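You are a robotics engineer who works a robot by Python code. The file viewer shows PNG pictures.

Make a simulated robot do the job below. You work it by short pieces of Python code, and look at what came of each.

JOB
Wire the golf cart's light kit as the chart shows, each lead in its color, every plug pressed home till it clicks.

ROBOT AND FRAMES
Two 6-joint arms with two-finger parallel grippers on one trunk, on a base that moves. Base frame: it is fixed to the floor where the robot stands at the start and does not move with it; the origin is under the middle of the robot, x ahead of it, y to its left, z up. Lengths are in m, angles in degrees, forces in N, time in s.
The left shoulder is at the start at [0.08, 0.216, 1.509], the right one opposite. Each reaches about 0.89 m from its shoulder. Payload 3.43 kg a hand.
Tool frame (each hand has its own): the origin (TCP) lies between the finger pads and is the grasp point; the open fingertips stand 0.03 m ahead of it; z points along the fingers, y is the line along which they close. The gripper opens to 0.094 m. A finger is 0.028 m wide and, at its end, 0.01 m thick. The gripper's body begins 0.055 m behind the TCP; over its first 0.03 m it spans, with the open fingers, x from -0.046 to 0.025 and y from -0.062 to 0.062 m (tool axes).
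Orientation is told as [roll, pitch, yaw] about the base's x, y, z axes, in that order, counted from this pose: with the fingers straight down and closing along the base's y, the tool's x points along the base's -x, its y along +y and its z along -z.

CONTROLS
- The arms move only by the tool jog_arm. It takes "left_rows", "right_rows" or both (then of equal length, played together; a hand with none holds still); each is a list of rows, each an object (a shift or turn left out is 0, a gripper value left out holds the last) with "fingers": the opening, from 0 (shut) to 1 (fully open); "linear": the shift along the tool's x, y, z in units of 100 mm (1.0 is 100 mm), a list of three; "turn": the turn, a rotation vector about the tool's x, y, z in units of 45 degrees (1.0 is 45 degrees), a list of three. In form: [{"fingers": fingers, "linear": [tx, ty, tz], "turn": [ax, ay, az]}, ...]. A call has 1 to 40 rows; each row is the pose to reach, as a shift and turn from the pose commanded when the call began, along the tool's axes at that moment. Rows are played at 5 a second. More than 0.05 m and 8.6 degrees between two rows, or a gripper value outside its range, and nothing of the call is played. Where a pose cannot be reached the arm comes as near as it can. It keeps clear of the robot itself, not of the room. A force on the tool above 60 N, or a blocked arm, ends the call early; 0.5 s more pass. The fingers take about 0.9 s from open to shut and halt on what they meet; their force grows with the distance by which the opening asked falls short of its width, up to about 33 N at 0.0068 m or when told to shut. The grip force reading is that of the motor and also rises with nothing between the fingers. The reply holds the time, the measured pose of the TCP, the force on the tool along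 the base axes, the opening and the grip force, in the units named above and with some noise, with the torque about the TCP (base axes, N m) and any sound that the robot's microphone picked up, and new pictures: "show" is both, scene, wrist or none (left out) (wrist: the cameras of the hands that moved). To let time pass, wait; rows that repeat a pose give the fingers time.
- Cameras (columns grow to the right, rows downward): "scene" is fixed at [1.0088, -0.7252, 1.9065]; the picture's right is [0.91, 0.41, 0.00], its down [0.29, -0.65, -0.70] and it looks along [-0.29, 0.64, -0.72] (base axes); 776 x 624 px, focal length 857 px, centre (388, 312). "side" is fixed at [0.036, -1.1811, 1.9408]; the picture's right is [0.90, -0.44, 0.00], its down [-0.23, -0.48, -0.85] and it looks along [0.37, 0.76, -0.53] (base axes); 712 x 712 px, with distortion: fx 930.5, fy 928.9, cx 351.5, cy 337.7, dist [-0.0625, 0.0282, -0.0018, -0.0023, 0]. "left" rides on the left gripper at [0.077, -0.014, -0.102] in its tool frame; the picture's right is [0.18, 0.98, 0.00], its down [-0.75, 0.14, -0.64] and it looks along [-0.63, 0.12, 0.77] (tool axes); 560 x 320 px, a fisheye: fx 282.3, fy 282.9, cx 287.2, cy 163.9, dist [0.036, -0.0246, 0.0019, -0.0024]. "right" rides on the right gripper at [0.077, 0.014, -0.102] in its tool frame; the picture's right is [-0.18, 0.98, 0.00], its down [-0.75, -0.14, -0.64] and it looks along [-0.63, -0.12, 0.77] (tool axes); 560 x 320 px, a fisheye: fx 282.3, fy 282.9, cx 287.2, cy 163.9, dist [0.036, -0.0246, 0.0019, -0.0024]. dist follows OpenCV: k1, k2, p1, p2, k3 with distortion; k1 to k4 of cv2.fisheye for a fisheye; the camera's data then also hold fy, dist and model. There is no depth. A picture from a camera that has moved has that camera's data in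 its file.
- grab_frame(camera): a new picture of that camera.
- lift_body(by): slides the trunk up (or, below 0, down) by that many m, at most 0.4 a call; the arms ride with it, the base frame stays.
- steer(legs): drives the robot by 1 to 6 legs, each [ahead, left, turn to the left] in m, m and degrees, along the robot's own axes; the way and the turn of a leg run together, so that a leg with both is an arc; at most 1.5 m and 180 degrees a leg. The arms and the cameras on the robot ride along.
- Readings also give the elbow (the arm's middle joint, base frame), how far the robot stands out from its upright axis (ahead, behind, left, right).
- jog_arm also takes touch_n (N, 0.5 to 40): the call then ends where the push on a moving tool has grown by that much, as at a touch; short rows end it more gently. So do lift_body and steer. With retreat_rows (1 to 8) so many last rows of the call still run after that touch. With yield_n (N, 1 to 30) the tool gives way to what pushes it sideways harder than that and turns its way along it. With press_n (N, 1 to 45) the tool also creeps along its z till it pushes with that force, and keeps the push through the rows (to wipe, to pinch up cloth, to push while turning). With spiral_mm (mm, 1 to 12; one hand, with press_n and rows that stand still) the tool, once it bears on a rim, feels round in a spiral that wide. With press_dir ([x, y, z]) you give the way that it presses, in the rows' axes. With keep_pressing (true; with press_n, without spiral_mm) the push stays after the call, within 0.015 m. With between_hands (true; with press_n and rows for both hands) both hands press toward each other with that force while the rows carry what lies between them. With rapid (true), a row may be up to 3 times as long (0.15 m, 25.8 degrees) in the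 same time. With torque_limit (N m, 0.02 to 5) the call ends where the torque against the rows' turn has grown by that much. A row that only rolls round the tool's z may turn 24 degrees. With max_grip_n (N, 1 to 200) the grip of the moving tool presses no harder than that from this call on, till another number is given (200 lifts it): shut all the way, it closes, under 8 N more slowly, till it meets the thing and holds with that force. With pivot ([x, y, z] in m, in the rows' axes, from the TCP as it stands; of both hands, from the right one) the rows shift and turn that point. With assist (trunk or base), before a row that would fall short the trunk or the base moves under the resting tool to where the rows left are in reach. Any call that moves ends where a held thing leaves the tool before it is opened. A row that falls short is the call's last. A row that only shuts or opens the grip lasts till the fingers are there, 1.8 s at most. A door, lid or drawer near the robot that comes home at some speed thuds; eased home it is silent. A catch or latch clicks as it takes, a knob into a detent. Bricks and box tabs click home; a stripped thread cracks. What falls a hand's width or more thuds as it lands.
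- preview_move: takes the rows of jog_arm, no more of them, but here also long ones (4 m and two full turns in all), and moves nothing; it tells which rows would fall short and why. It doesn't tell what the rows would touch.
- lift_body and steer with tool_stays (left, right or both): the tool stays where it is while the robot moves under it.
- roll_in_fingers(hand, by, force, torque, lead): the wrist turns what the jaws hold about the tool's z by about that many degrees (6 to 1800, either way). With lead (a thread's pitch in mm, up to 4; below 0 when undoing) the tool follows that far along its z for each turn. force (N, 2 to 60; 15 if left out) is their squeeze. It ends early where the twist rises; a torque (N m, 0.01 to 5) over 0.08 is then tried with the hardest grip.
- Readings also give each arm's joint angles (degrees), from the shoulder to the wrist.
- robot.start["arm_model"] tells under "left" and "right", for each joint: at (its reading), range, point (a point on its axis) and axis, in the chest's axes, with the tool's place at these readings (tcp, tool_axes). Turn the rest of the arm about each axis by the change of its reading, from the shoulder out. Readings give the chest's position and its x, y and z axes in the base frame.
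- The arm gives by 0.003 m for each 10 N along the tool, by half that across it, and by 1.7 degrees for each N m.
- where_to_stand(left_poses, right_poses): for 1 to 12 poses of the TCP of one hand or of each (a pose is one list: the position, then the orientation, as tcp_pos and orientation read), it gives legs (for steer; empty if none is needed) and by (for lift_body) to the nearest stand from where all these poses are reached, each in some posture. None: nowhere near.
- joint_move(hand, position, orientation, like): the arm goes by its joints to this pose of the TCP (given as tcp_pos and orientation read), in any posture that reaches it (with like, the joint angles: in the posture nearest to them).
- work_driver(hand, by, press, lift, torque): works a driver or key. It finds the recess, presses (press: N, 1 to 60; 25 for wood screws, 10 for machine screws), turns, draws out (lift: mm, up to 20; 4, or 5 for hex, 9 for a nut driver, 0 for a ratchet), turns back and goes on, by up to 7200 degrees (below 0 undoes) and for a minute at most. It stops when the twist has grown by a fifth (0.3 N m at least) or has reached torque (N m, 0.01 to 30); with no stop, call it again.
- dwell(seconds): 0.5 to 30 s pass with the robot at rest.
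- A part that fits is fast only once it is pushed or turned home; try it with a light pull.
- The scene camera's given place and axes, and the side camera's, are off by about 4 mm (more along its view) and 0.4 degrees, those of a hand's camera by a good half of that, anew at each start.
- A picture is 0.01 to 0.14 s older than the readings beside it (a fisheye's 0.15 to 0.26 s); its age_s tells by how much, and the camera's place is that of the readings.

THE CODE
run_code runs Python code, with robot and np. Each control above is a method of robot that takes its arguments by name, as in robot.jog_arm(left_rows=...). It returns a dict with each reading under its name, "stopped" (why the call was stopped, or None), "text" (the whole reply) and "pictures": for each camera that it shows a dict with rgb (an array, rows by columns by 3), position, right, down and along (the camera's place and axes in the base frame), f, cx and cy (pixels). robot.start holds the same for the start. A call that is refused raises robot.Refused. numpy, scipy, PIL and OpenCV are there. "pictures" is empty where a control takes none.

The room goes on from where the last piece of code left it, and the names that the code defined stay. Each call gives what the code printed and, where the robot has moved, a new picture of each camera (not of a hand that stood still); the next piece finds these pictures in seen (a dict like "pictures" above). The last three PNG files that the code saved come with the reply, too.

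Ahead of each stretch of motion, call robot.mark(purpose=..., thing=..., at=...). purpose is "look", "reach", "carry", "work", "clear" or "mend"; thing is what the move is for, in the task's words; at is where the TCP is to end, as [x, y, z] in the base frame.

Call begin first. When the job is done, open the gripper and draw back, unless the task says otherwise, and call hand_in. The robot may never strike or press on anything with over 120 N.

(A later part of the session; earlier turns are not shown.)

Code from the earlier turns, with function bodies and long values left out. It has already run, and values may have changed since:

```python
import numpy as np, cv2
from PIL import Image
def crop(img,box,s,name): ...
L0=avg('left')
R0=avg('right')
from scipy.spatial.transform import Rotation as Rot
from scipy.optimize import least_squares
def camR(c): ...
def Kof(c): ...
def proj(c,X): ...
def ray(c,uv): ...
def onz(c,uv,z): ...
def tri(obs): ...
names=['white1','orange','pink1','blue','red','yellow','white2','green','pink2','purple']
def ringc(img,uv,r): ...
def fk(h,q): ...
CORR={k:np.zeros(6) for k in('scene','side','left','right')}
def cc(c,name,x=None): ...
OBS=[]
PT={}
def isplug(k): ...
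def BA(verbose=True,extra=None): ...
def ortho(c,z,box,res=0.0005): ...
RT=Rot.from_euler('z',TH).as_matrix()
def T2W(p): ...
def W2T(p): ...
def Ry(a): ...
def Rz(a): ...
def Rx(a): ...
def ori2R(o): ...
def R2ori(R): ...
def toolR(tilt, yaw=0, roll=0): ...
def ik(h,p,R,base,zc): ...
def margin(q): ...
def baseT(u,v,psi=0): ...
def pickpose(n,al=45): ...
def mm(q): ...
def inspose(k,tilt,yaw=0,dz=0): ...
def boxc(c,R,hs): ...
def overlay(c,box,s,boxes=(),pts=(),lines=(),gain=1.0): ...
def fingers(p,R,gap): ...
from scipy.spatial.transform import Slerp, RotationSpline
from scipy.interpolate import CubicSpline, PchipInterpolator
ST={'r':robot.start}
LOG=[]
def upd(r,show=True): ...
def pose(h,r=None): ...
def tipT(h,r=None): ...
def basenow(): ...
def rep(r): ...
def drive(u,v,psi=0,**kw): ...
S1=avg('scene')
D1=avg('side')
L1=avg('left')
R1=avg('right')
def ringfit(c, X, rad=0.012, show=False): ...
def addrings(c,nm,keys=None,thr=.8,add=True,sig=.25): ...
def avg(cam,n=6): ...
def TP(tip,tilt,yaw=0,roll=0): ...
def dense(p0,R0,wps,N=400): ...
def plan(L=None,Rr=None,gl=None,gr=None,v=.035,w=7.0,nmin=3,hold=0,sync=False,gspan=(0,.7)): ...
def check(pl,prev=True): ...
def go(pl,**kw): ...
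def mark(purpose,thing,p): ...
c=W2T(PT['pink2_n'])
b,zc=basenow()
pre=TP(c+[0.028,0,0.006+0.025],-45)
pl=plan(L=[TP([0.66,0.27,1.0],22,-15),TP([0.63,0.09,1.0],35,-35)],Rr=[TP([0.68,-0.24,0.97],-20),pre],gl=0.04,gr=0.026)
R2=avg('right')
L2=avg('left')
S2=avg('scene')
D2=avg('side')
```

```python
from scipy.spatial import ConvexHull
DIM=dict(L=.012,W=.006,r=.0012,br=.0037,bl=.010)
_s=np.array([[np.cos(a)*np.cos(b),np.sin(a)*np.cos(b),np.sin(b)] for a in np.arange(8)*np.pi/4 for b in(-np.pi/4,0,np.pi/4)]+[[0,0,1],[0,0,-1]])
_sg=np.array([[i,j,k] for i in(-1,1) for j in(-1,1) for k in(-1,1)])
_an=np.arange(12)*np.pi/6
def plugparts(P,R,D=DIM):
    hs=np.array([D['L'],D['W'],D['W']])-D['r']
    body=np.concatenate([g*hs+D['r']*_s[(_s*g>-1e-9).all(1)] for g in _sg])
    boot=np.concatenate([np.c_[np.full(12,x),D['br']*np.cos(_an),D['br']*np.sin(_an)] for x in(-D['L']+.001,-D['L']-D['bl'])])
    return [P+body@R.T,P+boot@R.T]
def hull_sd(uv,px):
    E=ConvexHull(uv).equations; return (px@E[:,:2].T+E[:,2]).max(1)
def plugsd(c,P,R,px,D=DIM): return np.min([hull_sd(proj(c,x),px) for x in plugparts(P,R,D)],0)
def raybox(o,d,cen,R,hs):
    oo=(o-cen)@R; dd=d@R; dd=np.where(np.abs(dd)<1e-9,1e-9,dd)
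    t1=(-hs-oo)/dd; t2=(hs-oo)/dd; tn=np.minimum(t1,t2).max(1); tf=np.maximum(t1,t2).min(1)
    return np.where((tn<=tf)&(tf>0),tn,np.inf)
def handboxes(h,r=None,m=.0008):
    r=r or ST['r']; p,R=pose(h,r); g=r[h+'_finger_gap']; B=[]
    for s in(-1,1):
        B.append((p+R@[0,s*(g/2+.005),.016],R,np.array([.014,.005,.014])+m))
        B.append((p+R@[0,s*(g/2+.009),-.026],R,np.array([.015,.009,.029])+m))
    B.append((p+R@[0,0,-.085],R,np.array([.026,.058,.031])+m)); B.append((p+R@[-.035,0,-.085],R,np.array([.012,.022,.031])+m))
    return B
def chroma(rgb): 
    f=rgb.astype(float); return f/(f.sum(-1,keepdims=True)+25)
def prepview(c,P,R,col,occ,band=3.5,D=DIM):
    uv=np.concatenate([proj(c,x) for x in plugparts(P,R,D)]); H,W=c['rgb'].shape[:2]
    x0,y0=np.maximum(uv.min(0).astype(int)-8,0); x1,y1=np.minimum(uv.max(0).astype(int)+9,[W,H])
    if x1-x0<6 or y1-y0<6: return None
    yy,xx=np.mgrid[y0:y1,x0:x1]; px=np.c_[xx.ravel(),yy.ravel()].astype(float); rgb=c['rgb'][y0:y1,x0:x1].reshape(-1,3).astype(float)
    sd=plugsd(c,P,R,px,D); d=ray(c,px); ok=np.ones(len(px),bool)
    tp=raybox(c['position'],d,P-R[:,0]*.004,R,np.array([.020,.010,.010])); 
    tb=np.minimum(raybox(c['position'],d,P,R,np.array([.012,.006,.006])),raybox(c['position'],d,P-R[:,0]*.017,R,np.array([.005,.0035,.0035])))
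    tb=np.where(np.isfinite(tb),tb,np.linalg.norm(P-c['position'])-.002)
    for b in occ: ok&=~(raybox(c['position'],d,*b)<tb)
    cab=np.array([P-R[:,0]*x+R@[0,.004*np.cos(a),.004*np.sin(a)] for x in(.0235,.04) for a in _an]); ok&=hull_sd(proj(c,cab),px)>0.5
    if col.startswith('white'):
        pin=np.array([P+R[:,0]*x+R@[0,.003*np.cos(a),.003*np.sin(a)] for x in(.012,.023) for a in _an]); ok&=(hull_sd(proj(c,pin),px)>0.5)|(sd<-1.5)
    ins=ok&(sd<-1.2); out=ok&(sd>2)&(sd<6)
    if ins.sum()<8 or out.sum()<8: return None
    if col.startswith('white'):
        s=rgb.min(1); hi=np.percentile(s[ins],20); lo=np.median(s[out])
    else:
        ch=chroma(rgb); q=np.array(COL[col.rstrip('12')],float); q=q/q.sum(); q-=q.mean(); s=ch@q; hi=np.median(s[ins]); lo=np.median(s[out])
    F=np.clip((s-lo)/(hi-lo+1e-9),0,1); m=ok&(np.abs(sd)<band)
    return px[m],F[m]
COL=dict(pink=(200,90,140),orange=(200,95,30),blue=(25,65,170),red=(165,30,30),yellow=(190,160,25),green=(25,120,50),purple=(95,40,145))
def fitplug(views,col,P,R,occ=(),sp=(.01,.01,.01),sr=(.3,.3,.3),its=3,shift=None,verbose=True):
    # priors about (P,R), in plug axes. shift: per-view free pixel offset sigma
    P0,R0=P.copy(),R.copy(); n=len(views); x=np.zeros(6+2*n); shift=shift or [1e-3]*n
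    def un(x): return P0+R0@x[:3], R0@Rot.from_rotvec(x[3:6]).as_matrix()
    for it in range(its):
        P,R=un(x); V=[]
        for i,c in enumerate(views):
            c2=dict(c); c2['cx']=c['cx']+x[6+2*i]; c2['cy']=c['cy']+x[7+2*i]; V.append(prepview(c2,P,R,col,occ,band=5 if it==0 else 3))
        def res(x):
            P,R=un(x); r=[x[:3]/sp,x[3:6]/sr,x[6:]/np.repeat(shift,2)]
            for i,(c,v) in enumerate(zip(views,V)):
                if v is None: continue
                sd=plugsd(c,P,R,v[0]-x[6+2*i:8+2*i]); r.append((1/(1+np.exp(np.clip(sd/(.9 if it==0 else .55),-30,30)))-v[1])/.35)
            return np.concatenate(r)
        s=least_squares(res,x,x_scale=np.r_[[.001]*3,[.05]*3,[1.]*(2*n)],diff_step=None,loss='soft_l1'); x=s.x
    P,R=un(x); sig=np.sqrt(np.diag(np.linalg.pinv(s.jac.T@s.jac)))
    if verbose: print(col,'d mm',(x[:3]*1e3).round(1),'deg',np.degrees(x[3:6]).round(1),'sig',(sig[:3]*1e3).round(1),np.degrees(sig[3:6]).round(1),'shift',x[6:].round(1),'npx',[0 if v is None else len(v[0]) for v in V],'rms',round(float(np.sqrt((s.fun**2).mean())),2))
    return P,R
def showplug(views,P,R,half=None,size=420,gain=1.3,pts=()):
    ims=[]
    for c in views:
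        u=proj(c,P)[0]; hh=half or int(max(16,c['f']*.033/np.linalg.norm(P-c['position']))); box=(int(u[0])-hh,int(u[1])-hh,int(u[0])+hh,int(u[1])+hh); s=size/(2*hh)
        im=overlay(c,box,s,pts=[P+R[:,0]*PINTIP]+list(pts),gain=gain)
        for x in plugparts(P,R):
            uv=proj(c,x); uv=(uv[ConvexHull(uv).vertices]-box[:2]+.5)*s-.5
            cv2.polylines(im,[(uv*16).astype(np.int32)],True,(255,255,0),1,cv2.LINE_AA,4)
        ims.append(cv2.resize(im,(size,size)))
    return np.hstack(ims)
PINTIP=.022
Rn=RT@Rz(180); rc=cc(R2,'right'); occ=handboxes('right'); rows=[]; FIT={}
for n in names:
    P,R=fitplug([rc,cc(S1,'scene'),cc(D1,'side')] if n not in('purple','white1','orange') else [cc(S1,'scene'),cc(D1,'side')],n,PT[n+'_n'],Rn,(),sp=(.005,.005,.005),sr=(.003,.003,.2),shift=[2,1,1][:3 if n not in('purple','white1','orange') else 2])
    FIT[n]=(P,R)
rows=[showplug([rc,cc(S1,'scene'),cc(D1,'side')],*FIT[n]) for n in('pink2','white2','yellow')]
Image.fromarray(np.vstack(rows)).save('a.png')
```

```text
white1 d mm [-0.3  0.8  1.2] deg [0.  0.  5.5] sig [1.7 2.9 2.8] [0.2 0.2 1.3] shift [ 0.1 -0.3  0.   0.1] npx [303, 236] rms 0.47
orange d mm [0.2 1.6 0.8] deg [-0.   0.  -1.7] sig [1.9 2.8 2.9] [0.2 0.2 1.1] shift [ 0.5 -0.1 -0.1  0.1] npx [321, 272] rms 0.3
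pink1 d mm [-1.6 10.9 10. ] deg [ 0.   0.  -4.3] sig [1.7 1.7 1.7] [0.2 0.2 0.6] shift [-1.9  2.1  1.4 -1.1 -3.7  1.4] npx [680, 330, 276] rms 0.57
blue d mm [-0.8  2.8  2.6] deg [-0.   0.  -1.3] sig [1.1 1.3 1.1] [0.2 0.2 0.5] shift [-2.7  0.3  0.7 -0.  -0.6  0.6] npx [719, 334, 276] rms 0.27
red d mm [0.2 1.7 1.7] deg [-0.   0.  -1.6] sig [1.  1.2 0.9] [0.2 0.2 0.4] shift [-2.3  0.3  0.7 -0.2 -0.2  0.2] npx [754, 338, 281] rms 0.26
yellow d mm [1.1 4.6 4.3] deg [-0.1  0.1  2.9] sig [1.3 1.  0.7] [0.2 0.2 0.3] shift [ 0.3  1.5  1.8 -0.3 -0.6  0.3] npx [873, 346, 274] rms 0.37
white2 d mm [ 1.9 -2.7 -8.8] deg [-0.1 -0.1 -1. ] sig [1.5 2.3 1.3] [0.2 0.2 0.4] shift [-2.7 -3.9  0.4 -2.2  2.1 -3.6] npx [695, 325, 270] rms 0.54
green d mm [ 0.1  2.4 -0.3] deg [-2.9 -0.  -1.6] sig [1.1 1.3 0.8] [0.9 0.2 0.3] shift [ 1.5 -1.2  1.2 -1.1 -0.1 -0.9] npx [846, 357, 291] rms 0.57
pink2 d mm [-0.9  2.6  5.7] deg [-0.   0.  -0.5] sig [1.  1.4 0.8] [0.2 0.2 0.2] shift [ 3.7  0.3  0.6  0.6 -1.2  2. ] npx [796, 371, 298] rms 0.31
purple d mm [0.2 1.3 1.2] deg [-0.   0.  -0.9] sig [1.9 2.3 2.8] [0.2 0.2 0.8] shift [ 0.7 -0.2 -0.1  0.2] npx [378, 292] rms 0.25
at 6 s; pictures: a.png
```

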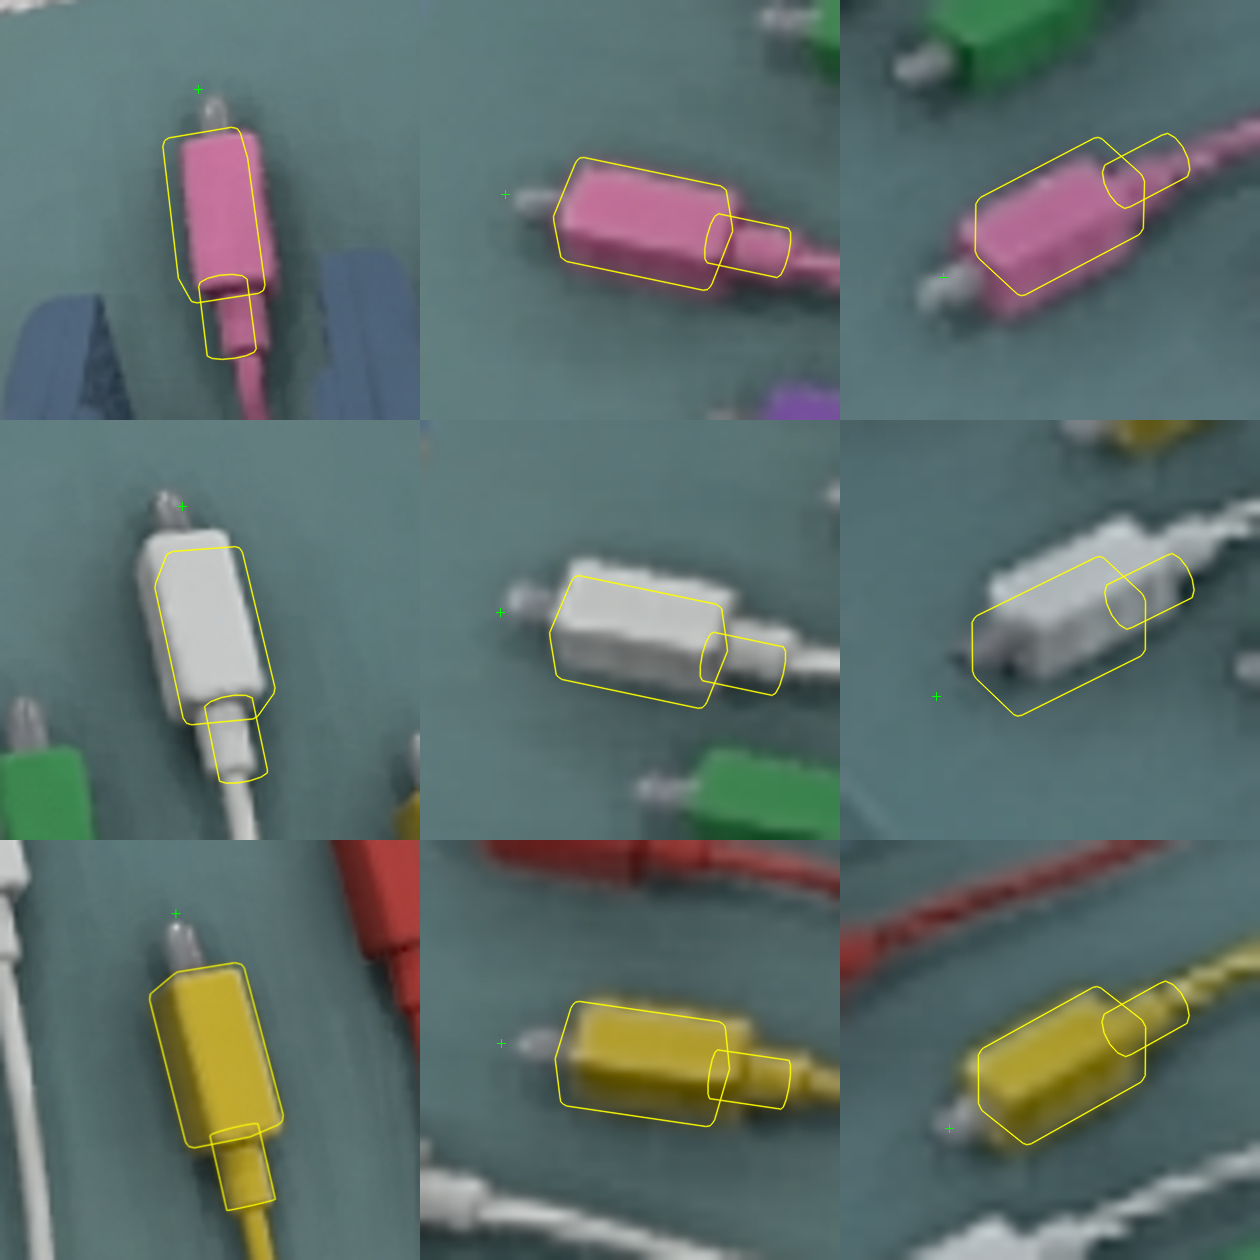

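```python
def fitplug(views,col,P,R,occ=(),sp=(.01,.01,.01),sr=(.3,.3,.3),its=3,shift=None,verbose=True,full=False):
    P0,R0=P.copy(),R.copy(); n=len(views); x=np.zeros(6+3*n); shift=shift or [1e-2]*n
    def un(x): return P0+R0@x[:3], R0@Rot.from_rotvec(x[3:6]).as_matrix()
    for it in range(its):
        P,R=un(x); V=[]
        for i,c in enumerate(views):
            c2=dict(c); c2['cx']=c['cx']+x[6+2*i]; c2['cy']=c['cy']+x[7+2*i]; V.append(prepview(c2,P,R,col,occ,band=5 if it==0 else 3))
        def res(x):
            P,R=un(x); r=[x[:3]/sp,x[3:6]/sr,x[6:6+2*n]/np.repeat(shift,2),x[6+2*n:]/.5]
            for i,(c,v) in enumerate(zip(views,V)):
                if v is None: continue
                sd=plugsd(c,P,R,v[0]-x[6+2*i:8+2*i])-x[6+2*n+i]; r.append((1/(1+np.exp(np.clip(sd/(.9 if it==0 else .55),-30,30)))-v[1])/.6)
            return np.concatenate(r)
        s=least_squares(res,x,x_scale=np.r_[[.001]*3,[.05]*3,[1.]*(3*n)],loss='linear'); x=s.x
    P,R=un(x); sig=np.sqrt(np.diag(np.linalg.pinv(s.jac.T@s.jac)))
    if verbose: print(col,'d mm',(x[:3]*1e3).round(1),'deg',np.degrees(x[3:6]).round(1),'sig',(sig[:3]*1e3).round(1),np.degrees(sig[3:6]).round(1),'shift,dil',x[6:].round(1),'npx',[0 if v is None else len(v[0]) for v in V],'rms',round(float(np.sqrt((s.fun**2).mean())),2))
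    return (P,R,x) if full else (P,R)
DIM.update(L=.012,W=.0056,br=.0034)
OBS[:]=[o for o in OBS if not (isplug(o[2]) and o[1] in('scene','side') and o[2].endswith('_n'))]
YAW={}
for n in names:
    vs=[(S1,'scene'),(D1,'side')]+([(R2,'right')] if n not in('purple','white1','orange') else [])
    P,R,x=fitplug([cc(*v) for v in vs],n,PT[n+'_n'],Rn,(),sp=(1e-5,)*3,sr=(.001,.001,.2),shift=[5]*len(vs),full=True)
    YAW[n]=np.degrees(x[5])
    for i,v in enumerate(vs): OBS.append((v[0],v[1],n+'_n',proj(cc(*v),P)[0]+x[6+2*i:8+2*i],.4))
addrings(L2,'left')
for k,v in {'pink2_f':(193,98),'white2_f':(239,84),'green_f':(228,120),'yellow_f':(289,115),'red_f':(290,72),'blue_f':(319,123),'pink1_f':(336,75),'orange_f':(362,82),'white1_f':(411,71)}.items():
    n=k[:-2]; P,R,x=fitplug([cc(R1,'right')],n,PT[k],RT,(),sp=(1e-5,)*3,sr=(.001,.001,.2),shift=[5],full=True,verbose=False); OBS.append((R1,'right',k,proj(cc(R1,'right'),P)[0]+x[6:8],.5))
VC={}
def BA(verbose=True,sv=(0.06,0.0005)):
    keys=sorted({o[2] for o in OBS}); ix={k:i for i,k in enumerate(keys)}; cams=list(CORR); grp={}
    for o in OBS: grp.setdefault(id(o[0]),[]).append(o)
    hv=[g for g in grp if grp[g][0][1] in('left','right')]; nk=3*len(keys)
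    x0=np.r_[np.concatenate([CORR[c] for c in cams]),np.concatenate([PT[k] for k in keys]),0.854,0.886,np.concatenate([VC.get(g,np.zeros(6)) for g in hv])]
    pl_=[ix[k] for k in keys if isplug(k)]; so=[ix[k] for k in keys if k[0].isupper()]
    G=[(g,o[0][0],o[0][1],[ix[a[2]] for a in o],np.array([a[3] for a in o]),np.array([a[4] for a in o])[:,None]) for g,o in grp.items()]
    def res(x,show=False):
        X=x[24:24+nk].reshape(-1,3); V=x[26+nk:].reshape(-1,6); r=[]
        for g,c,nm,ii,uv,sg in G:
            j=cams.index(nm); e=proj(cc(c,nm,x[6*j:6*j+6]+(V[hv.index(g)] if g in hv else 0)),X[ii])-uv
            if show: print(nm,len(ii),'rms',np.sqrt((e**2).mean()).round(2),[(keys[i],ee.round(1)) for i,ee,s_ in zip(ii,e,sg) if np.abs(ee).max()>3*s_],(np.degrees(V[hv.index(g),:3]).round(2),(V[hv.index(g),3:]*1e3).round(1)) if g in hv else '')
            r.append((e/sg).ravel())
        for j,nm in enumerate(cams):
            s=1 if j<2 else .55
            r.append(x[6*j:6*j+3]/np.radians(.3*s)); r.append(x[6*j+3:6*j+6]/(np.array([.003,.003,.006])*s))
        r+=[(X[pl_,2]-x[24+nk])/.0003,(X[so,2]-x[25+nk])/.0001,(V[:,:3]/np.radians(sv[0])).ravel(),(V[:,3:]/sv[1]).ravel()]
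        return np.concatenate(r)
    s=least_squares(res,x0,x_scale=1e-3,loss='soft_l1',f_scale=2,max_nfev=40)
    for j,nm in enumerate(cams): CORR[nm]=s.x[6*j:6*j+6]
    for k in keys: PT[k]=s.x[24+3*ix[k]:27+3*ix[k]]
    for i,g in enumerate(hv): VC[g]=s.x[26+nk+6*i:32+nk+6*i]
    if verbose:
        res(s.x,True); print('z',s.x[24+nk:26+nk])
        for nm in cams: print(nm,np.degrees(CORR[nm][:3]).round(2),(CORR[nm][3:]*1e3).round(1))
BA()
for k in('pink2_n','TAILR','TF_R','HEADL'): print(k,W2T(PT[k]))
print(YAW)
rows=[showplug([cc(R2,'right'),cc(S1,'scene'),cc(D1,'side')],PT[n+'_n'],Rn@Rz(YAW[n])) for n in('pink2','white2','yellow')]
Image.fromarray(np.vstack(rows)).save('a.png')
```

```text
white1 d mm [-0. -0.  0.] deg [ 0.  -0.   4.4] sig [0. 0. 0.] [0.1 0.1 1.8] shift,dil [ 0.2 -0.8  0.3 -0.2 -0.1  0.2] npx [292, 231] rms 0.28
orange d mm [-0.  0. -0.] deg [-0.   0.  -1.6] sig [0. 0. 0.] [0.1 0.1 1.7] shift,dil [0.2 0.3 0.4 0.2 0.4 0.3] npx [307, 262] rms 0.15
pink1 d mm [0. 0. 0.] deg [-0.   0.  -3.9] sig [0. 0. 0.] [0.1 0.1 0.8] shift,dil [ 0.3  0.1  0.3 -0.2 -2.7 -0.5  0.8  0.6  0.9] npx [315, 264, 635] rms 0.22
blue d mm [-0.  0.  0.] deg [-0.  -0.  -1.1] sig [0. 0. 0.] [0.1 0.1 0.7] shift,dil [ 0.7  0.4  0.7  0.1 -3.2  0.2  0.4  0.2  0.6] npx [321, 266, 694] rms 0.14
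red d mm [0. 0. 0.] deg [-0.   0.  -1.5] sig [0. 0. 0.] [0.1 0.1 0.6] shift,dil [ 0.3 -0.   0.3  0.  -3.1 -0.7  0.4  0.2  0.5] npx [327, 267, 735] rms 0.14
yellow d mm [0. 0. 0.] deg [-0.   0.   3.1] sig [0. 0. 0.] [0.1 0.1 0.5] shift,dil [ 0.3  0.3  0.5  0.1 -3.5 -0.9  0.4  0.3  0.7] npx [341, 266, 831] rms 0.2
white2 d mm [-0. -0.  0.] deg [ 0.  -0.  -1.5] sig [0. 0. 0.] [0.1 0.1 0.4] shift,dil [ 0.2 -0.9  0.2 -0.2 -2.1 -2.  -0.4  0.2 -0.3] npx [315, 258, 707] rms 0.3
green d mm [-0.  0.  0.] deg [-0.  -0.  -1.5] sig [0. 0. 0.] [0.1 0.1 0.4] shift,dil [ 0.7  0.3  0.7  0.  -2.2 -0.8  0.2  0.1  0.1] npx [351, 275, 829] rms 0.2
pink2 d mm [0. 0. 0.] deg [-0.  -0.  -0.6] sig [0. 0. 0.] [0.1 0.1 0.4] shift,dil [ 0.4 -0.   0.2  0.1 -1.3 -0.8  0.7  0.5  0.9] npx [355, 283, 762] rms 0.15
purple d mm [-0.  0.  0.] deg [-0.   0.  -0.8] sig [0. 0. 0.] [0.1 0.1 1.2] shift,dil [0.4 0.1 0.4 0.1 0.4 0.3] npx [365, 277] rms 0.13
left {'TAILL': (0.98, (0.8, -1.5)), 'TAILR': (0.98, (-0.4, -1.4))}
scene 27 rms 0.11 [] 
side 18 rms 0.13 [] 
right 7 rms 0.22 [] (array([-0.01,  0.06,  0.02]), array([-0.4, -0.1,  0.2]))
left 21 rms 0.25 [] (array([-0.04,  0.02, -0.02]), array([-0.6, -0.6, -0.5]))
scene 20 rms 0.13 [] 
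side 25 rms 0.13 [] 
left 4 rms 0.05 [] (array([ 0.02, -0.01,  0.01]), array([0. , 0.2, 0.6]))
right 7 rms 0.11 [] (array([-0.01, -0.03, -0.  ]), array([ 0.1,  0. , -0.5]))
left 2 rms 0.18 [] (array([ 0.02, -0.03,  0.01]), array([ 0.3,  0.3, -0.1]))
right 9 rms 0.27 [] (array([ 0.02, -0.04, -0.  ]), array([0.4, 0.1, 0.2]))
z [0.8561 0.8879]
scene [ 0.08 -0.03  0.07] [-2.7  6.   1.8]
side [ 0.03 -0.26 -0.01] [-1.3 -0.8  1.3]
left [ 0.03 -0.13 -0.  ] [-2.7 -1.1 -2. ]
right [ 0.02 -0.12  0.1 ] [ 1.2 -0.3 -3.5]
pink2_n [ 0.5208 -0.2744  0.856 ]
TAILR [0.697  0.0836 0.8879]
TF_R [0.6047 0.1026 0.8879]
HEADL [0.6977 0.5385 0.8879]
{'white1': np.float64(4.3641127481221105), 'orange': np.float64(-1.5512919646143017), 'pink1': np.float64(-3.9178139446531817), 'blue': np.float64(-1.113574982342037), 'red': np.float64(-1.4725928114414253), 'yellow': np.float64(3.093300688148541), 'white2': np.float64(-1.5083265825753556), 'green': np.float64(-1.5465033956033345), 'pink2': np.float64(-0.6059500486490248), 'purple': np.float64(-0.8070691956389877)}
at 6 s; pictures: a.png
```

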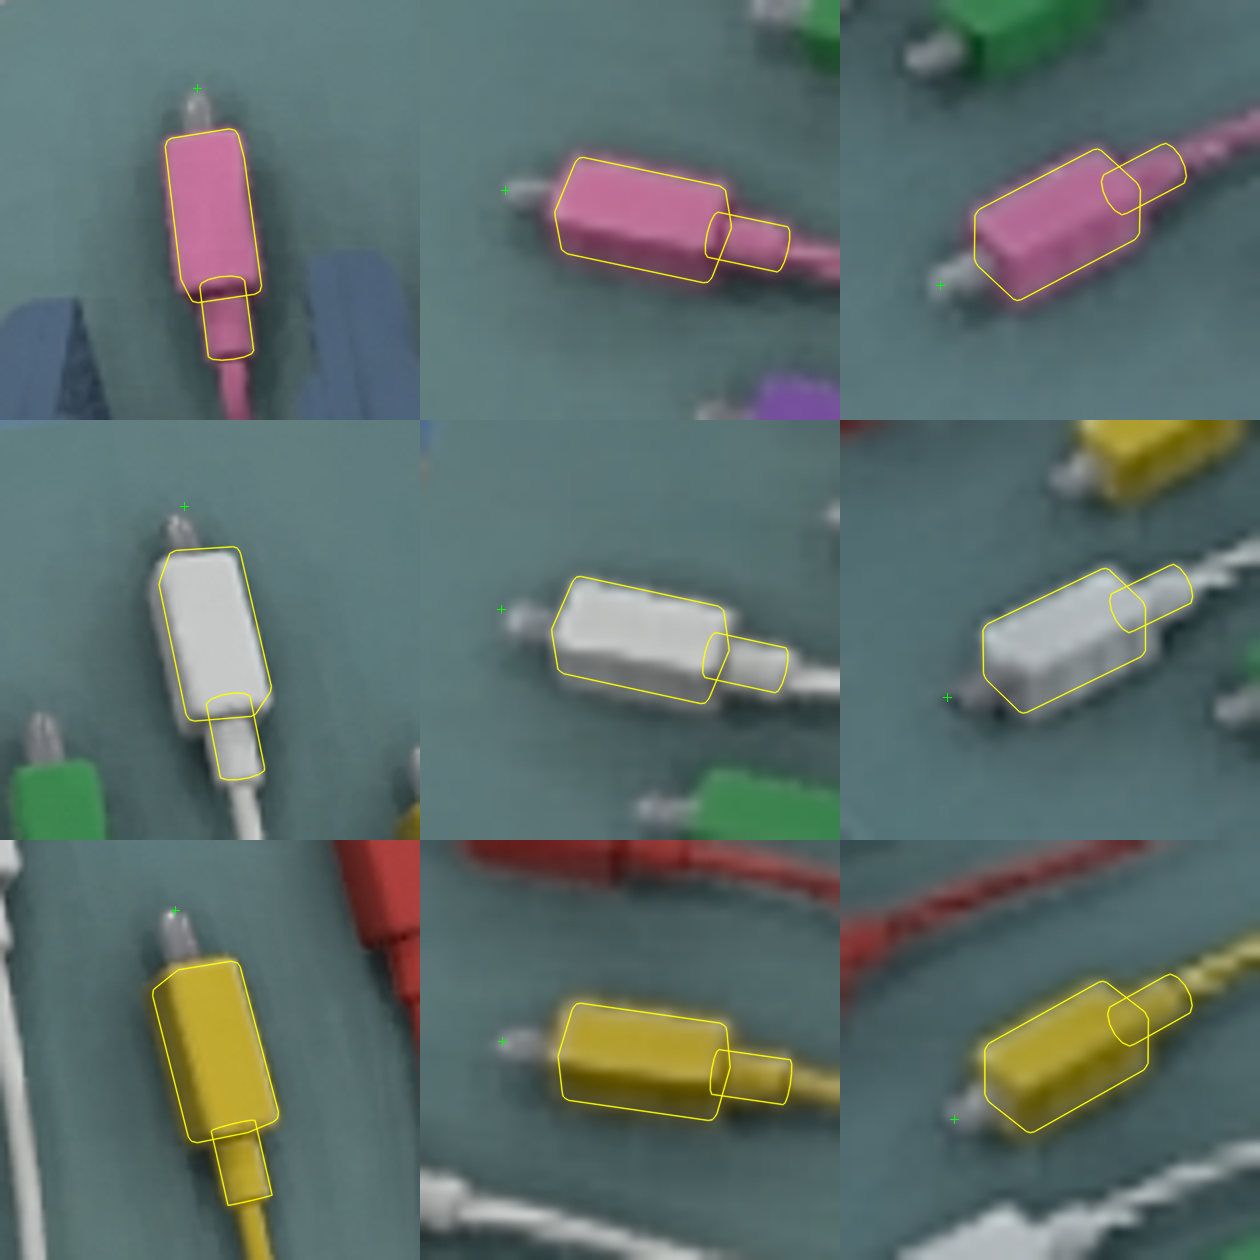

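```python
pR2,RR2=pose('right'); pL2,RL2=pose('left')
def fingers(p,R,gap): return [boxc(p+R@[0,s*(gap/2+.005),.016],R,np.array([.014,.005,.014])) for s in(-1,1)]
a=overlay(cc(R2,'right'),(200,80,380,180),7,fingers(pR2,RR2,.0263),gain=1.6); b=overlay(cc(L2,'left'),(200,80,380,180),7,fingers(pL2,RL2,.0392),gain=1.6)
Image.fromarray(np.vstack([a,b])).save('a.png')
a=overlay(cc(D2,'side'),(365,460,435,530),9,fingers(pR2,RR2,.0263),gain=1.4); b=overlay(cc(S2,'scene'),(355,195,425,265),9,fingers(pL2,RL2,.0392),gain=1.6)
c_=overlay(cc(S2,'scene'),(260,425,330,495),9,fingers(pR2,RR2,.0263),gain=1.6); d_=overlay(cc(L2,'left'),(20,40,90,110),9,fingers(pR2,RR2,.0263),gain=1.6)
Image.fromarray(np.vstack([np.hstack([a,b]),np.hstack([c_,d_])])).save('b.png')
```

```text
at 6 s; pictures: a.png, b.png
```

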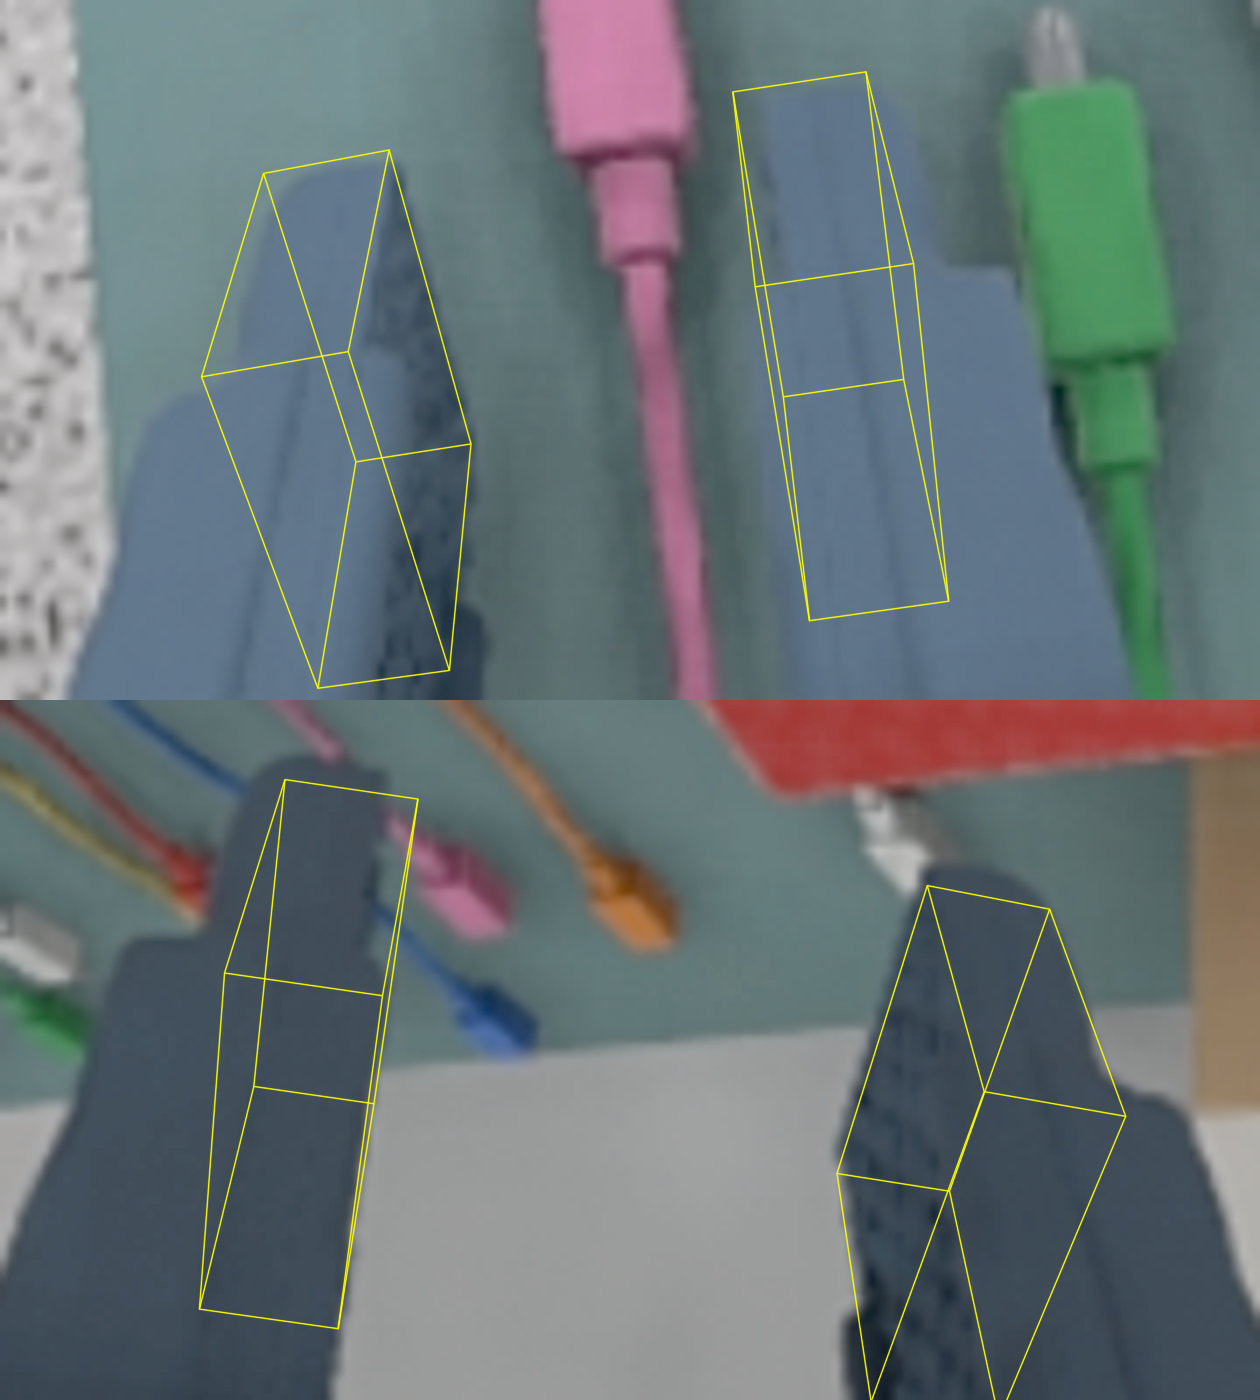

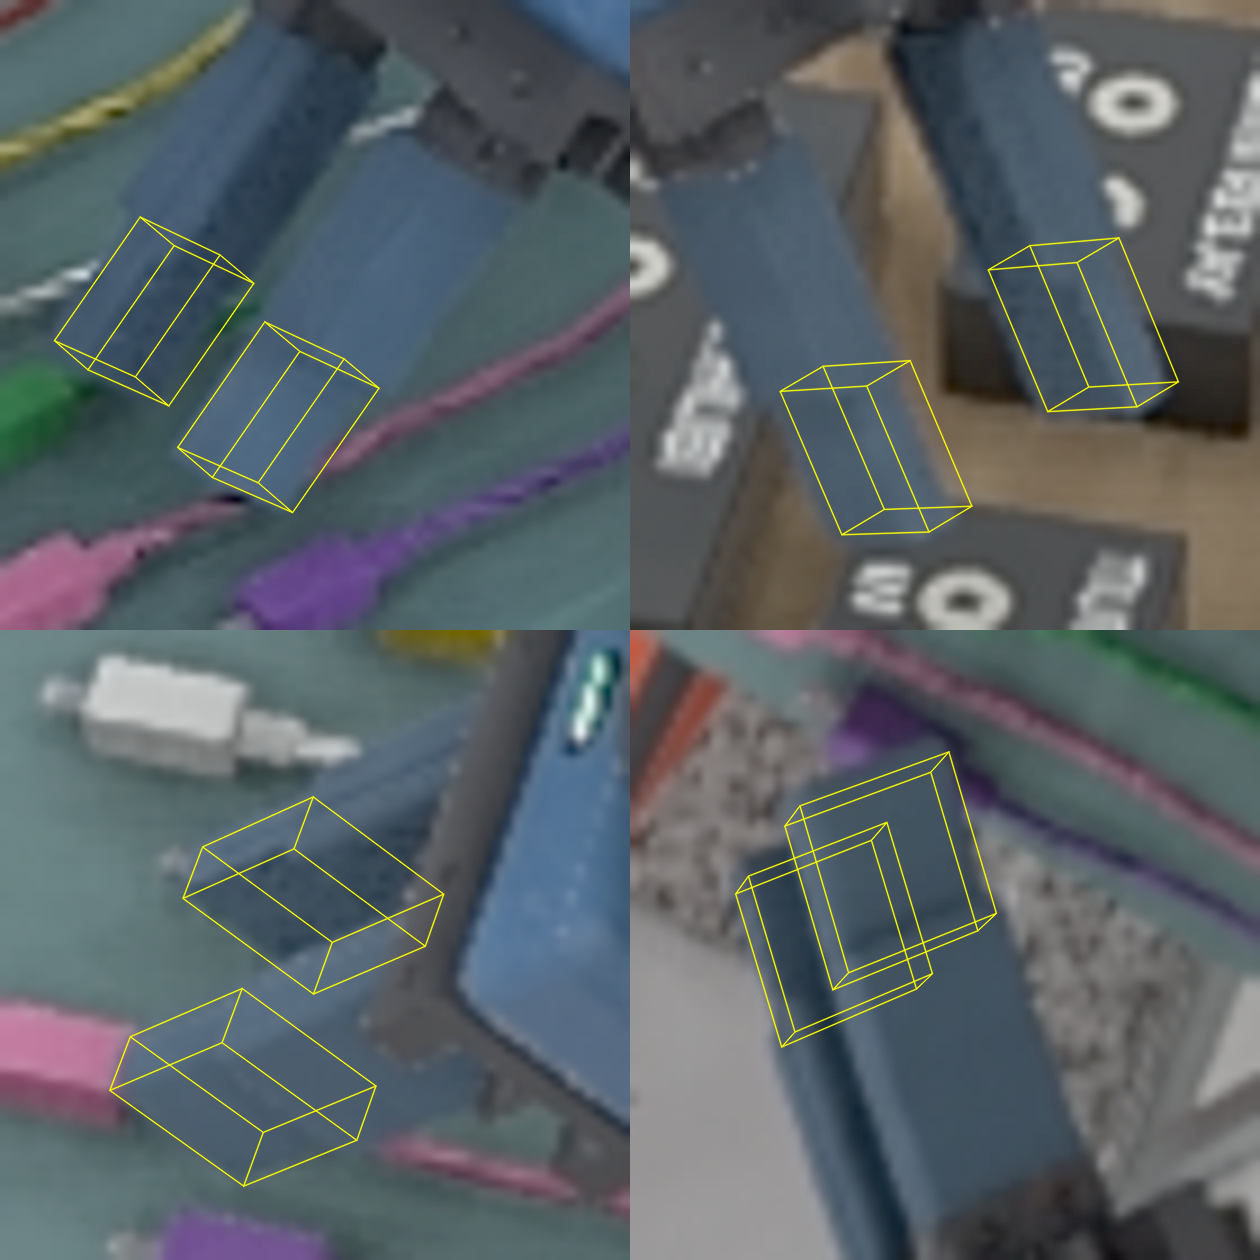

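```python
def darkc(img,uv,r=9):
    g=img.astype(float).mean(2); u,v=uv
    for it in range(5):
        x0,y0=int(round(u))-r-2,int(round(v))-r-2; n=2*r+5
        yy,xx=np.mgrid[y0:y0+n,x0:x0+n]; w=g[y0:y0+n,x0:x0+n]; d=np.hypot(xx-u,yy-v)
        bg=np.median(w[(d>r)&(d<r+2)]); ww=np.clip(bg-w-2,0,6)*(d<=r+.5); u,v=(ww*xx).sum()/ww.sum(),(ww*yy).sum()/ww.sum()
    return np.array([u,v])
def toolcam(c,p,R):
    d=dict(c); d['position']=R.T@(c['position']-p)
    for k in('right','down','along'): d[k]=R.T@c[k]
    return d
TC={}
for h,s in(('left',-1),('right',1)):
    l=[toolcam(c,*pose(h,r_)) for c,r_ in(({'left':L0,'right':R0}[h],robot.start),({'left':L1,'right':R1}[h],LOG[0]),({'left':L2,'right':R2}[h],LOG[1]))]
    for t in l: print(h,t['position'],t['along'],t['right'])
scr={'right':[darkc(R2['rgb'],np.array(v)/2.5-.5,r) for v,r in zip([(346,610),(477,607),(892,566),(1066,537)],(7,8,10,10))],'left':[darkc(L0['rgb'],np.array(v)/2.5-.5,r) for v,r in zip([(376,526),(555,556),(978,598),(1107,604)],(10,10,8,7))]}
print(scr)
```

```text
left [ 0.0761 -0.0133 -0.103 ] [-0.6303  0.1168  0.7675] [0.1833 0.9831 0.001 ]
left [ 0.0777 -0.0145 -0.1016] [-0.6313  0.1189  0.7664] [ 0.1836  0.983  -0.0012]
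left [ 0.0783 -0.0146 -0.1025] [-0.6321  0.119   0.7656] [ 0.1833  0.983  -0.0016]
right [ 0.0779  0.0143 -0.1019] [-0.6315 -0.1196  0.7661] [-0.1846  0.9828  0.0013]
right [ 0.0775  0.0125 -0.1005] [-0.6313 -0.1173  0.7666] [-0.1824  0.9832  0.0002]
right [ 0.0766  0.0145 -0.1014] [-0.6322 -0.1189  0.7655] [-0.1842  0.9829  0.0006]
{'right': [array([139.1888, 246.1407]), array([191.0464, 243.8844]), array([356.7681, 227.6583]), array([426.2161, 216.3025])], 'left': [array([150.2866, 212.604 ]), array([221.3922, 223.3051]), array([390.2663, 239.5962]), array([441.986 , 241.5142])]}
at 6 s; pictures: none, as the robot has not moved
```

```python
print({k:(seen[k]['position'],seen[k]['along']) for k in seen if k in('left','right')}); print(L2['position'],L2['along'],R2['position'],R2['along'])
MOUNT={}
for h,s in(('left',-1),('right',1)):
    al=np.array([-.6314,-s*.1184,.7664]); rt=np.array([-s*.1836,.983,0]); al/=np.linalg.norm(al); rt-=al*(al@rt); rt/=np.linalg.norm(rt)
    c0=dict(L0); c0.update(position=np.array([.0773,s*.014,-.1018]),along=al,right=rt,down=np.cross(al,rt)); MOUNT[h]=c0
def pose_cam(h,c):
    R=camR(c).T@camR(MOUNT[h]); return c['position']-R@MOUNT[h]['position'],R
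for h,cs in(('left',(L0,L1,L2)),('right',(R0,R1,R2))):
    for c_,r_ in zip(cs,(robot.start,LOG[0],LOG[1])):
        p,R=pose_cam(h,c_); p2,R2_=pose(h,r_); q=fk(h,r_[h+'_joint angles']); A=np.array(r_['chest axes']).T
        print(h,p,((p2-p)*1e3).round(1),((A@q[0]+r_['chest position']-p)*1e3).round(1),R2ori(R).round(2),r_[h+'_orientation'])
FO=[('right',.0263,-1,(256.3,102.8)),('right',.0263,1,(308.8,92.6)),('left',.0392,-1,(255.0,89.6)),('left',.0392,1,(332.4,103.3)),
    ('right',.094,-1,(197.6,114.1)),('right',.094,1,(371.1,84.6)),('left',.094,-1,(204.1,81.6)),('left',.094,1,(377.1,112.6))]
GP=np.array([.013,.03,0.,.022,.04,.023,-.06])
def gripres(cl,cr,g):
    C={'left':cc(MOUNT['left'],'left',cl),'right':cc(MOUNT['right'],'right',cr)}; r=[]
    for h,gap,s,uv in FO: r.append((proj(C[h],[g[0],s*(gap/2+g[2]),g[1]])[0]-uv)/.6)
    for h in C: r.append(((proj(C[h],[[g[5],y,g[6]] for y in(-g[4],-g[3],g[3],g[4])])-np.array(scr[h]))/.6).ravel())
    r.append((g-[.013,.03,0,.022,.04,.023,-.06])/[.0008,.0005,.001,.02,.02,.01,.01])
    return np.concatenate(r)
def BA(verbose=True,sv=(0.05,0.0005)):
    global GP
    keys=sorted({o[2] for o in OBS}); ix={k:i for i,k in enumerate(keys)}; cams=list(CORR); grp={}
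    for o in OBS: grp.setdefault(id(o[0]),[]).append(o)
    hv=[g for g in grp if grp[g][0][1] in('left','right')]; nk=3*len(keys)
    x0=np.r_[np.concatenate([CORR[c] for c in cams]),np.concatenate([PT[k] for k in keys]),0.854,0.886,np.concatenate([VC.get(g,np.zeros(6)) for g in hv]),GP]
    pl_=[ix[k] for k in keys if isplug(k)]; so=[ix[k] for k in keys if k[0].isupper()]
    G=[(g,o[0][0],o[0][1],[ix[a[2]] for a in o],np.array([a[3] for a in o]),np.array([a[4] for a in o])[:,None]) for g,o in grp.items()]
    def res(x,show=False):
        X=x[24:24+nk].reshape(-1,3); V=x[26+nk:-7].reshape(-1,6); r=[]
        for g,c,nm,ii,uv,sg in G:
            j=cams.index(nm); e=proj(cc(c,nm,x[6*j:6*j+6]+(V[hv.index(g)] if g in hv else 0)),X[ii])-uv
            if show: print(nm,len(ii),'rms',np.sqrt((e**2).mean()).round(2),[(keys[i],ee.round(1)) for i,ee,s_ in zip(ii,e,sg) if np.abs(ee).max()>3*s_],(np.degrees(V[hv.index(g),:3]).round(2),(V[hv.index(g),3:]*1e3).round(1)) if g in hv else '')
            r.append((e/sg).ravel())
        for j,nm in enumerate(cams):
            s=1 if j<2 else .55
            r.append(x[6*j:6*j+3]/np.radians(.3*s)); r.append(x[6*j+3:6*j+6]/(np.array([.003,.003,.006])*s))
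        r+=[(X[pl_,2]-x[24+nk])/.0003,(X[so,2]-x[25+nk])/.0001,(V[:,:3]/np.radians(sv[0])).ravel(),(V[:,3:]/sv[1]).ravel(),gripres(x[12:18],x[18:24],x[-7:])]
        if show: print('grip',r[-1].round(1),x[-7:])
        return np.concatenate(r)
    s=least_squares(res,x0,x_scale=1e-3,loss='soft_l1',f_scale=2,max_nfev=40)
    for j,nm in enumerate(cams): CORR[nm]=s.x[6*j:6*j+6]
    for k in keys: PT[k]=s.x[24+3*ix[k]:27+3*ix[k]]
    for i,g in enumerate(hv): VC[g]=s.x[26+nk+6*i:32+nk+6*i]
    GP=s.x[-7:]
    if verbose:
        res(s.x,True); print('z',s.x[24+nk:26+nk])
        for nm in cams: print(nm,np.degrees(CORR[nm][:3]).round(2),(CORR[nm][3:]*1e3).round(1))
BA()
for k in('pink2_n','TAILR','TF_R','HEADL'): print(k,W2T(PT[k]))
```

```text
{'right': (array([ 0.6302, -0.1427,  1.0299]), array([-0.0714, -0.133 , -0.9885])), 'left': (array([0.4673, 0.2541, 1.063 ]), array([ 0.9231, -0.2774, -0.2661]))}
[0.4673 0.2541 1.063 ] [ 0.9231 -0.2774 -0.2661] [ 0.6302 -0.1427  1.0299] [-0.0714 -0.133  -0.9885]
left [0.5514 0.3661 1.0004] [-1.1 -0.5 -1.1] [-1.1 -0.3 -0.4] [ 0.    0.09 -0.03] [0.1, 0.0, 0.0]
left [0.6242 0.5607 1.0009] [0.4 0.5 0.2] [-1.4  0.3  0.4] [ 0.05  0.01 11.49] [0.0, 0.0, 11.5]
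left [0.5843 0.2179 1.0239] [ 1.3 -0.1 -0.1] [ 0.7 -0.6  0.8] [  0.21 -34.95 -23.95] [0.1, -34.9, -23.9]
right [ 0.6087 -0.1919  1.1106] [ 0.6 -0.1 -0.1] [-0.6  0.2  0. ] [-0.06 -0.01 -0.04] [0.0, 0.0, 0.0]
right [0.7927 0.0242 1.1113] [-0.1  1.4  1.3] [-1.   1.4  0.9] [ 0.01  0.02 11.48] [0.0, 0.0, 11.4]
right [ 0.6158 -0.1596  0.9032] [-0.2 -0.5  0.8] [-1.9  0.9  1.6] [ 0.15 45.03 11.38] [0.2, 45.1, 11.4]
scene 27 rms 0.11 [] 
side 18 rms 0.13 [] 
right 7 rms 0.25 [] (array([-0.02,  0.04,  0.01]), array([-0.4, -0.2,  0.2]))
left 21 rms 0.23 [] (array([-0.03,  0.03, -0.01]), array([-0.6, -1. , -0.5]))
scene 20 rms 0.14 [] 
side 25 rms 0.13 [] 
left 4 rms 0.05 [] (array([ 0.02, -0.01,  0.  ]), array([0.1, 0.2, 0.8]))
right 7 rms 0.13 [] (array([-0.01, -0.03, -0.  ]), array([ 0.3, -0. , -1. ]))
left 2 rms 0.18 [] (array([ 0.01, -0.01,  0.02]), array([-0. ,  0.1,  0. ]))
right 9 rms 0.25 [] (array([ 0.03, -0.04, -0.  ]), array([0.6, 0.4, 0.2]))
grip [-0.9 -0.4 -0.5  1.9  0.5 -0.2 -0.6 -1.2  0.8 -0.3  0.6  0.7 -0.2  1.4  1.8 -1.   0.1 -1.2  0.4  0.2 -0.2  0.9 -0.4  1.1 -0.5 -0.1 -0.1  0.4  0.4 -0.4 -0.3
 -0.6  0.6  0.5  1.1 -0.  -0.   0.1 -0.4] [ 0.0134  0.0303  0.0011  0.0217  0.0395  0.0235 -0.0639]
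z [0.857 0.889]
scene [ 0.04 -0.09  0.06] [-3.4  6.1 -0.9]
side [-0.01 -0.26 -0.04] [-0.5 -0.9 -1.1]
left [-0.05 -0.14 -0.05] [-2.2  1.2 -2.7]
right [ 0.21 -0.21  0.01] [ 0.3 -0.5 -4. ]
pink2_n [ 0.5212 -0.2746  0.8569]
TAILR [0.6979 0.0838 0.889 ]
TF_R [0.6055 0.1029 0.889 ]
HEADL [0.6989 0.5399 0.889 ]
at 6 s; pictures: none, as the robot has not moved
```

```python
EST={}; CAM={}
def pose_raw(h,r): return np.array(r[h+'_tcp_pos'],float),ori2R(r[h+'_orientation'])
def pose(h,r=None):
    if r is None or r is ST['r']:
        if h in EST and EST[h][0] is ST['r']: return EST[h][1]
        r=ST['r']
    return pose_raw(h,r)
def handview(h,n=5):
    c=avg(h,n); p1,R1_=pose_raw(h,ST['r']); p2,R2_=pose_cam(h,c)
    p=(p1+p2)/2; R=Rot.from_matrix([R1_,R2_]).mean().as_matrix(); EST[h]=(ST['r'],(p,R))
    d=dict(c); M=MOUNT[h]; d['position']=p+R@M['position']
    for k in('right','down','along'): d[k]=R@M[k]
    CAM[h]=d; return cc(d,h)
def locate_near(n):
    v=handview('right'); P,R=fitplug([v],n,PT[n+'_n'],Rn@Rz(YAW[n]),handboxes('right'),sp=(.005,.005,1e-5),sr=(.001,.001,.1))
    return v,P,R
def graspR(P,R,up=.0052,fw=0.):
    yaw=np.degrees(np.arctan2(*(-W2T(R[:,0]))[[1,0]])); return TP(W2T(P+R[:,0]*fw)+[0,0,up],-45,yaw)
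v,P,R=locate_near('pink2'); g=graspR(P,R); print(W2T(P),W2T(g[0]+.03*g[1][:,2]))
pl=plan(Rr=[g],v=.008,w=3); check(pl)
mark('reach','pink lead',g[0]); r=go(pl,touch_n=4)
v=handview('right')
Image.fromarray(np.hstack([overlay(v,(220,50,340,170),6,gain=1.3),overlay(cc(avg('scene'),'scene'),(235,435,305,505),720/70,gain=1.5)[:720]])).save('a.png')
```

```text
pink2 d mm [0.  0.7 0. ] deg [-0.   0.   0.1] sig [0.2 0.1 0. ] [0.1 0.1 0.4] shift,dil [ 0. -0.  1.] npx [755] rms 0.16
[ 0.5212 -0.2753  0.8569] [ 0.5212 -0.2753  0.8621]
right rows 7 margins [3, 3, 3, 3, 4, 4, 4] end [  16.   22.    0.   45.  -11. -111.  -15.]
every row is in reach
t 7.8 stopped: None ["right joints allow a turn about the tool's z of: [180.0, -150.0]"] base [0.1748 0.0572] 0.2 zc 1.5086
  l tip [0.6307 0.0903 0.9992] ori [  0.1 -34.9 -35. ] F [-0.4 -0.1 -0.7] gap 0.0392 0.0 q [-22 -10   0 115   8 -71 -13]
  r tip [ 0.5231 -0.2728  0.8643] ori [-0.3 44.9 -0.4] F [-0.4  0.2  0. ] gap 0.0263 0.0 q [  16   22    0   46  -12 -111  -15]
at 8 s; pictures: scene, right, side, a.png
```

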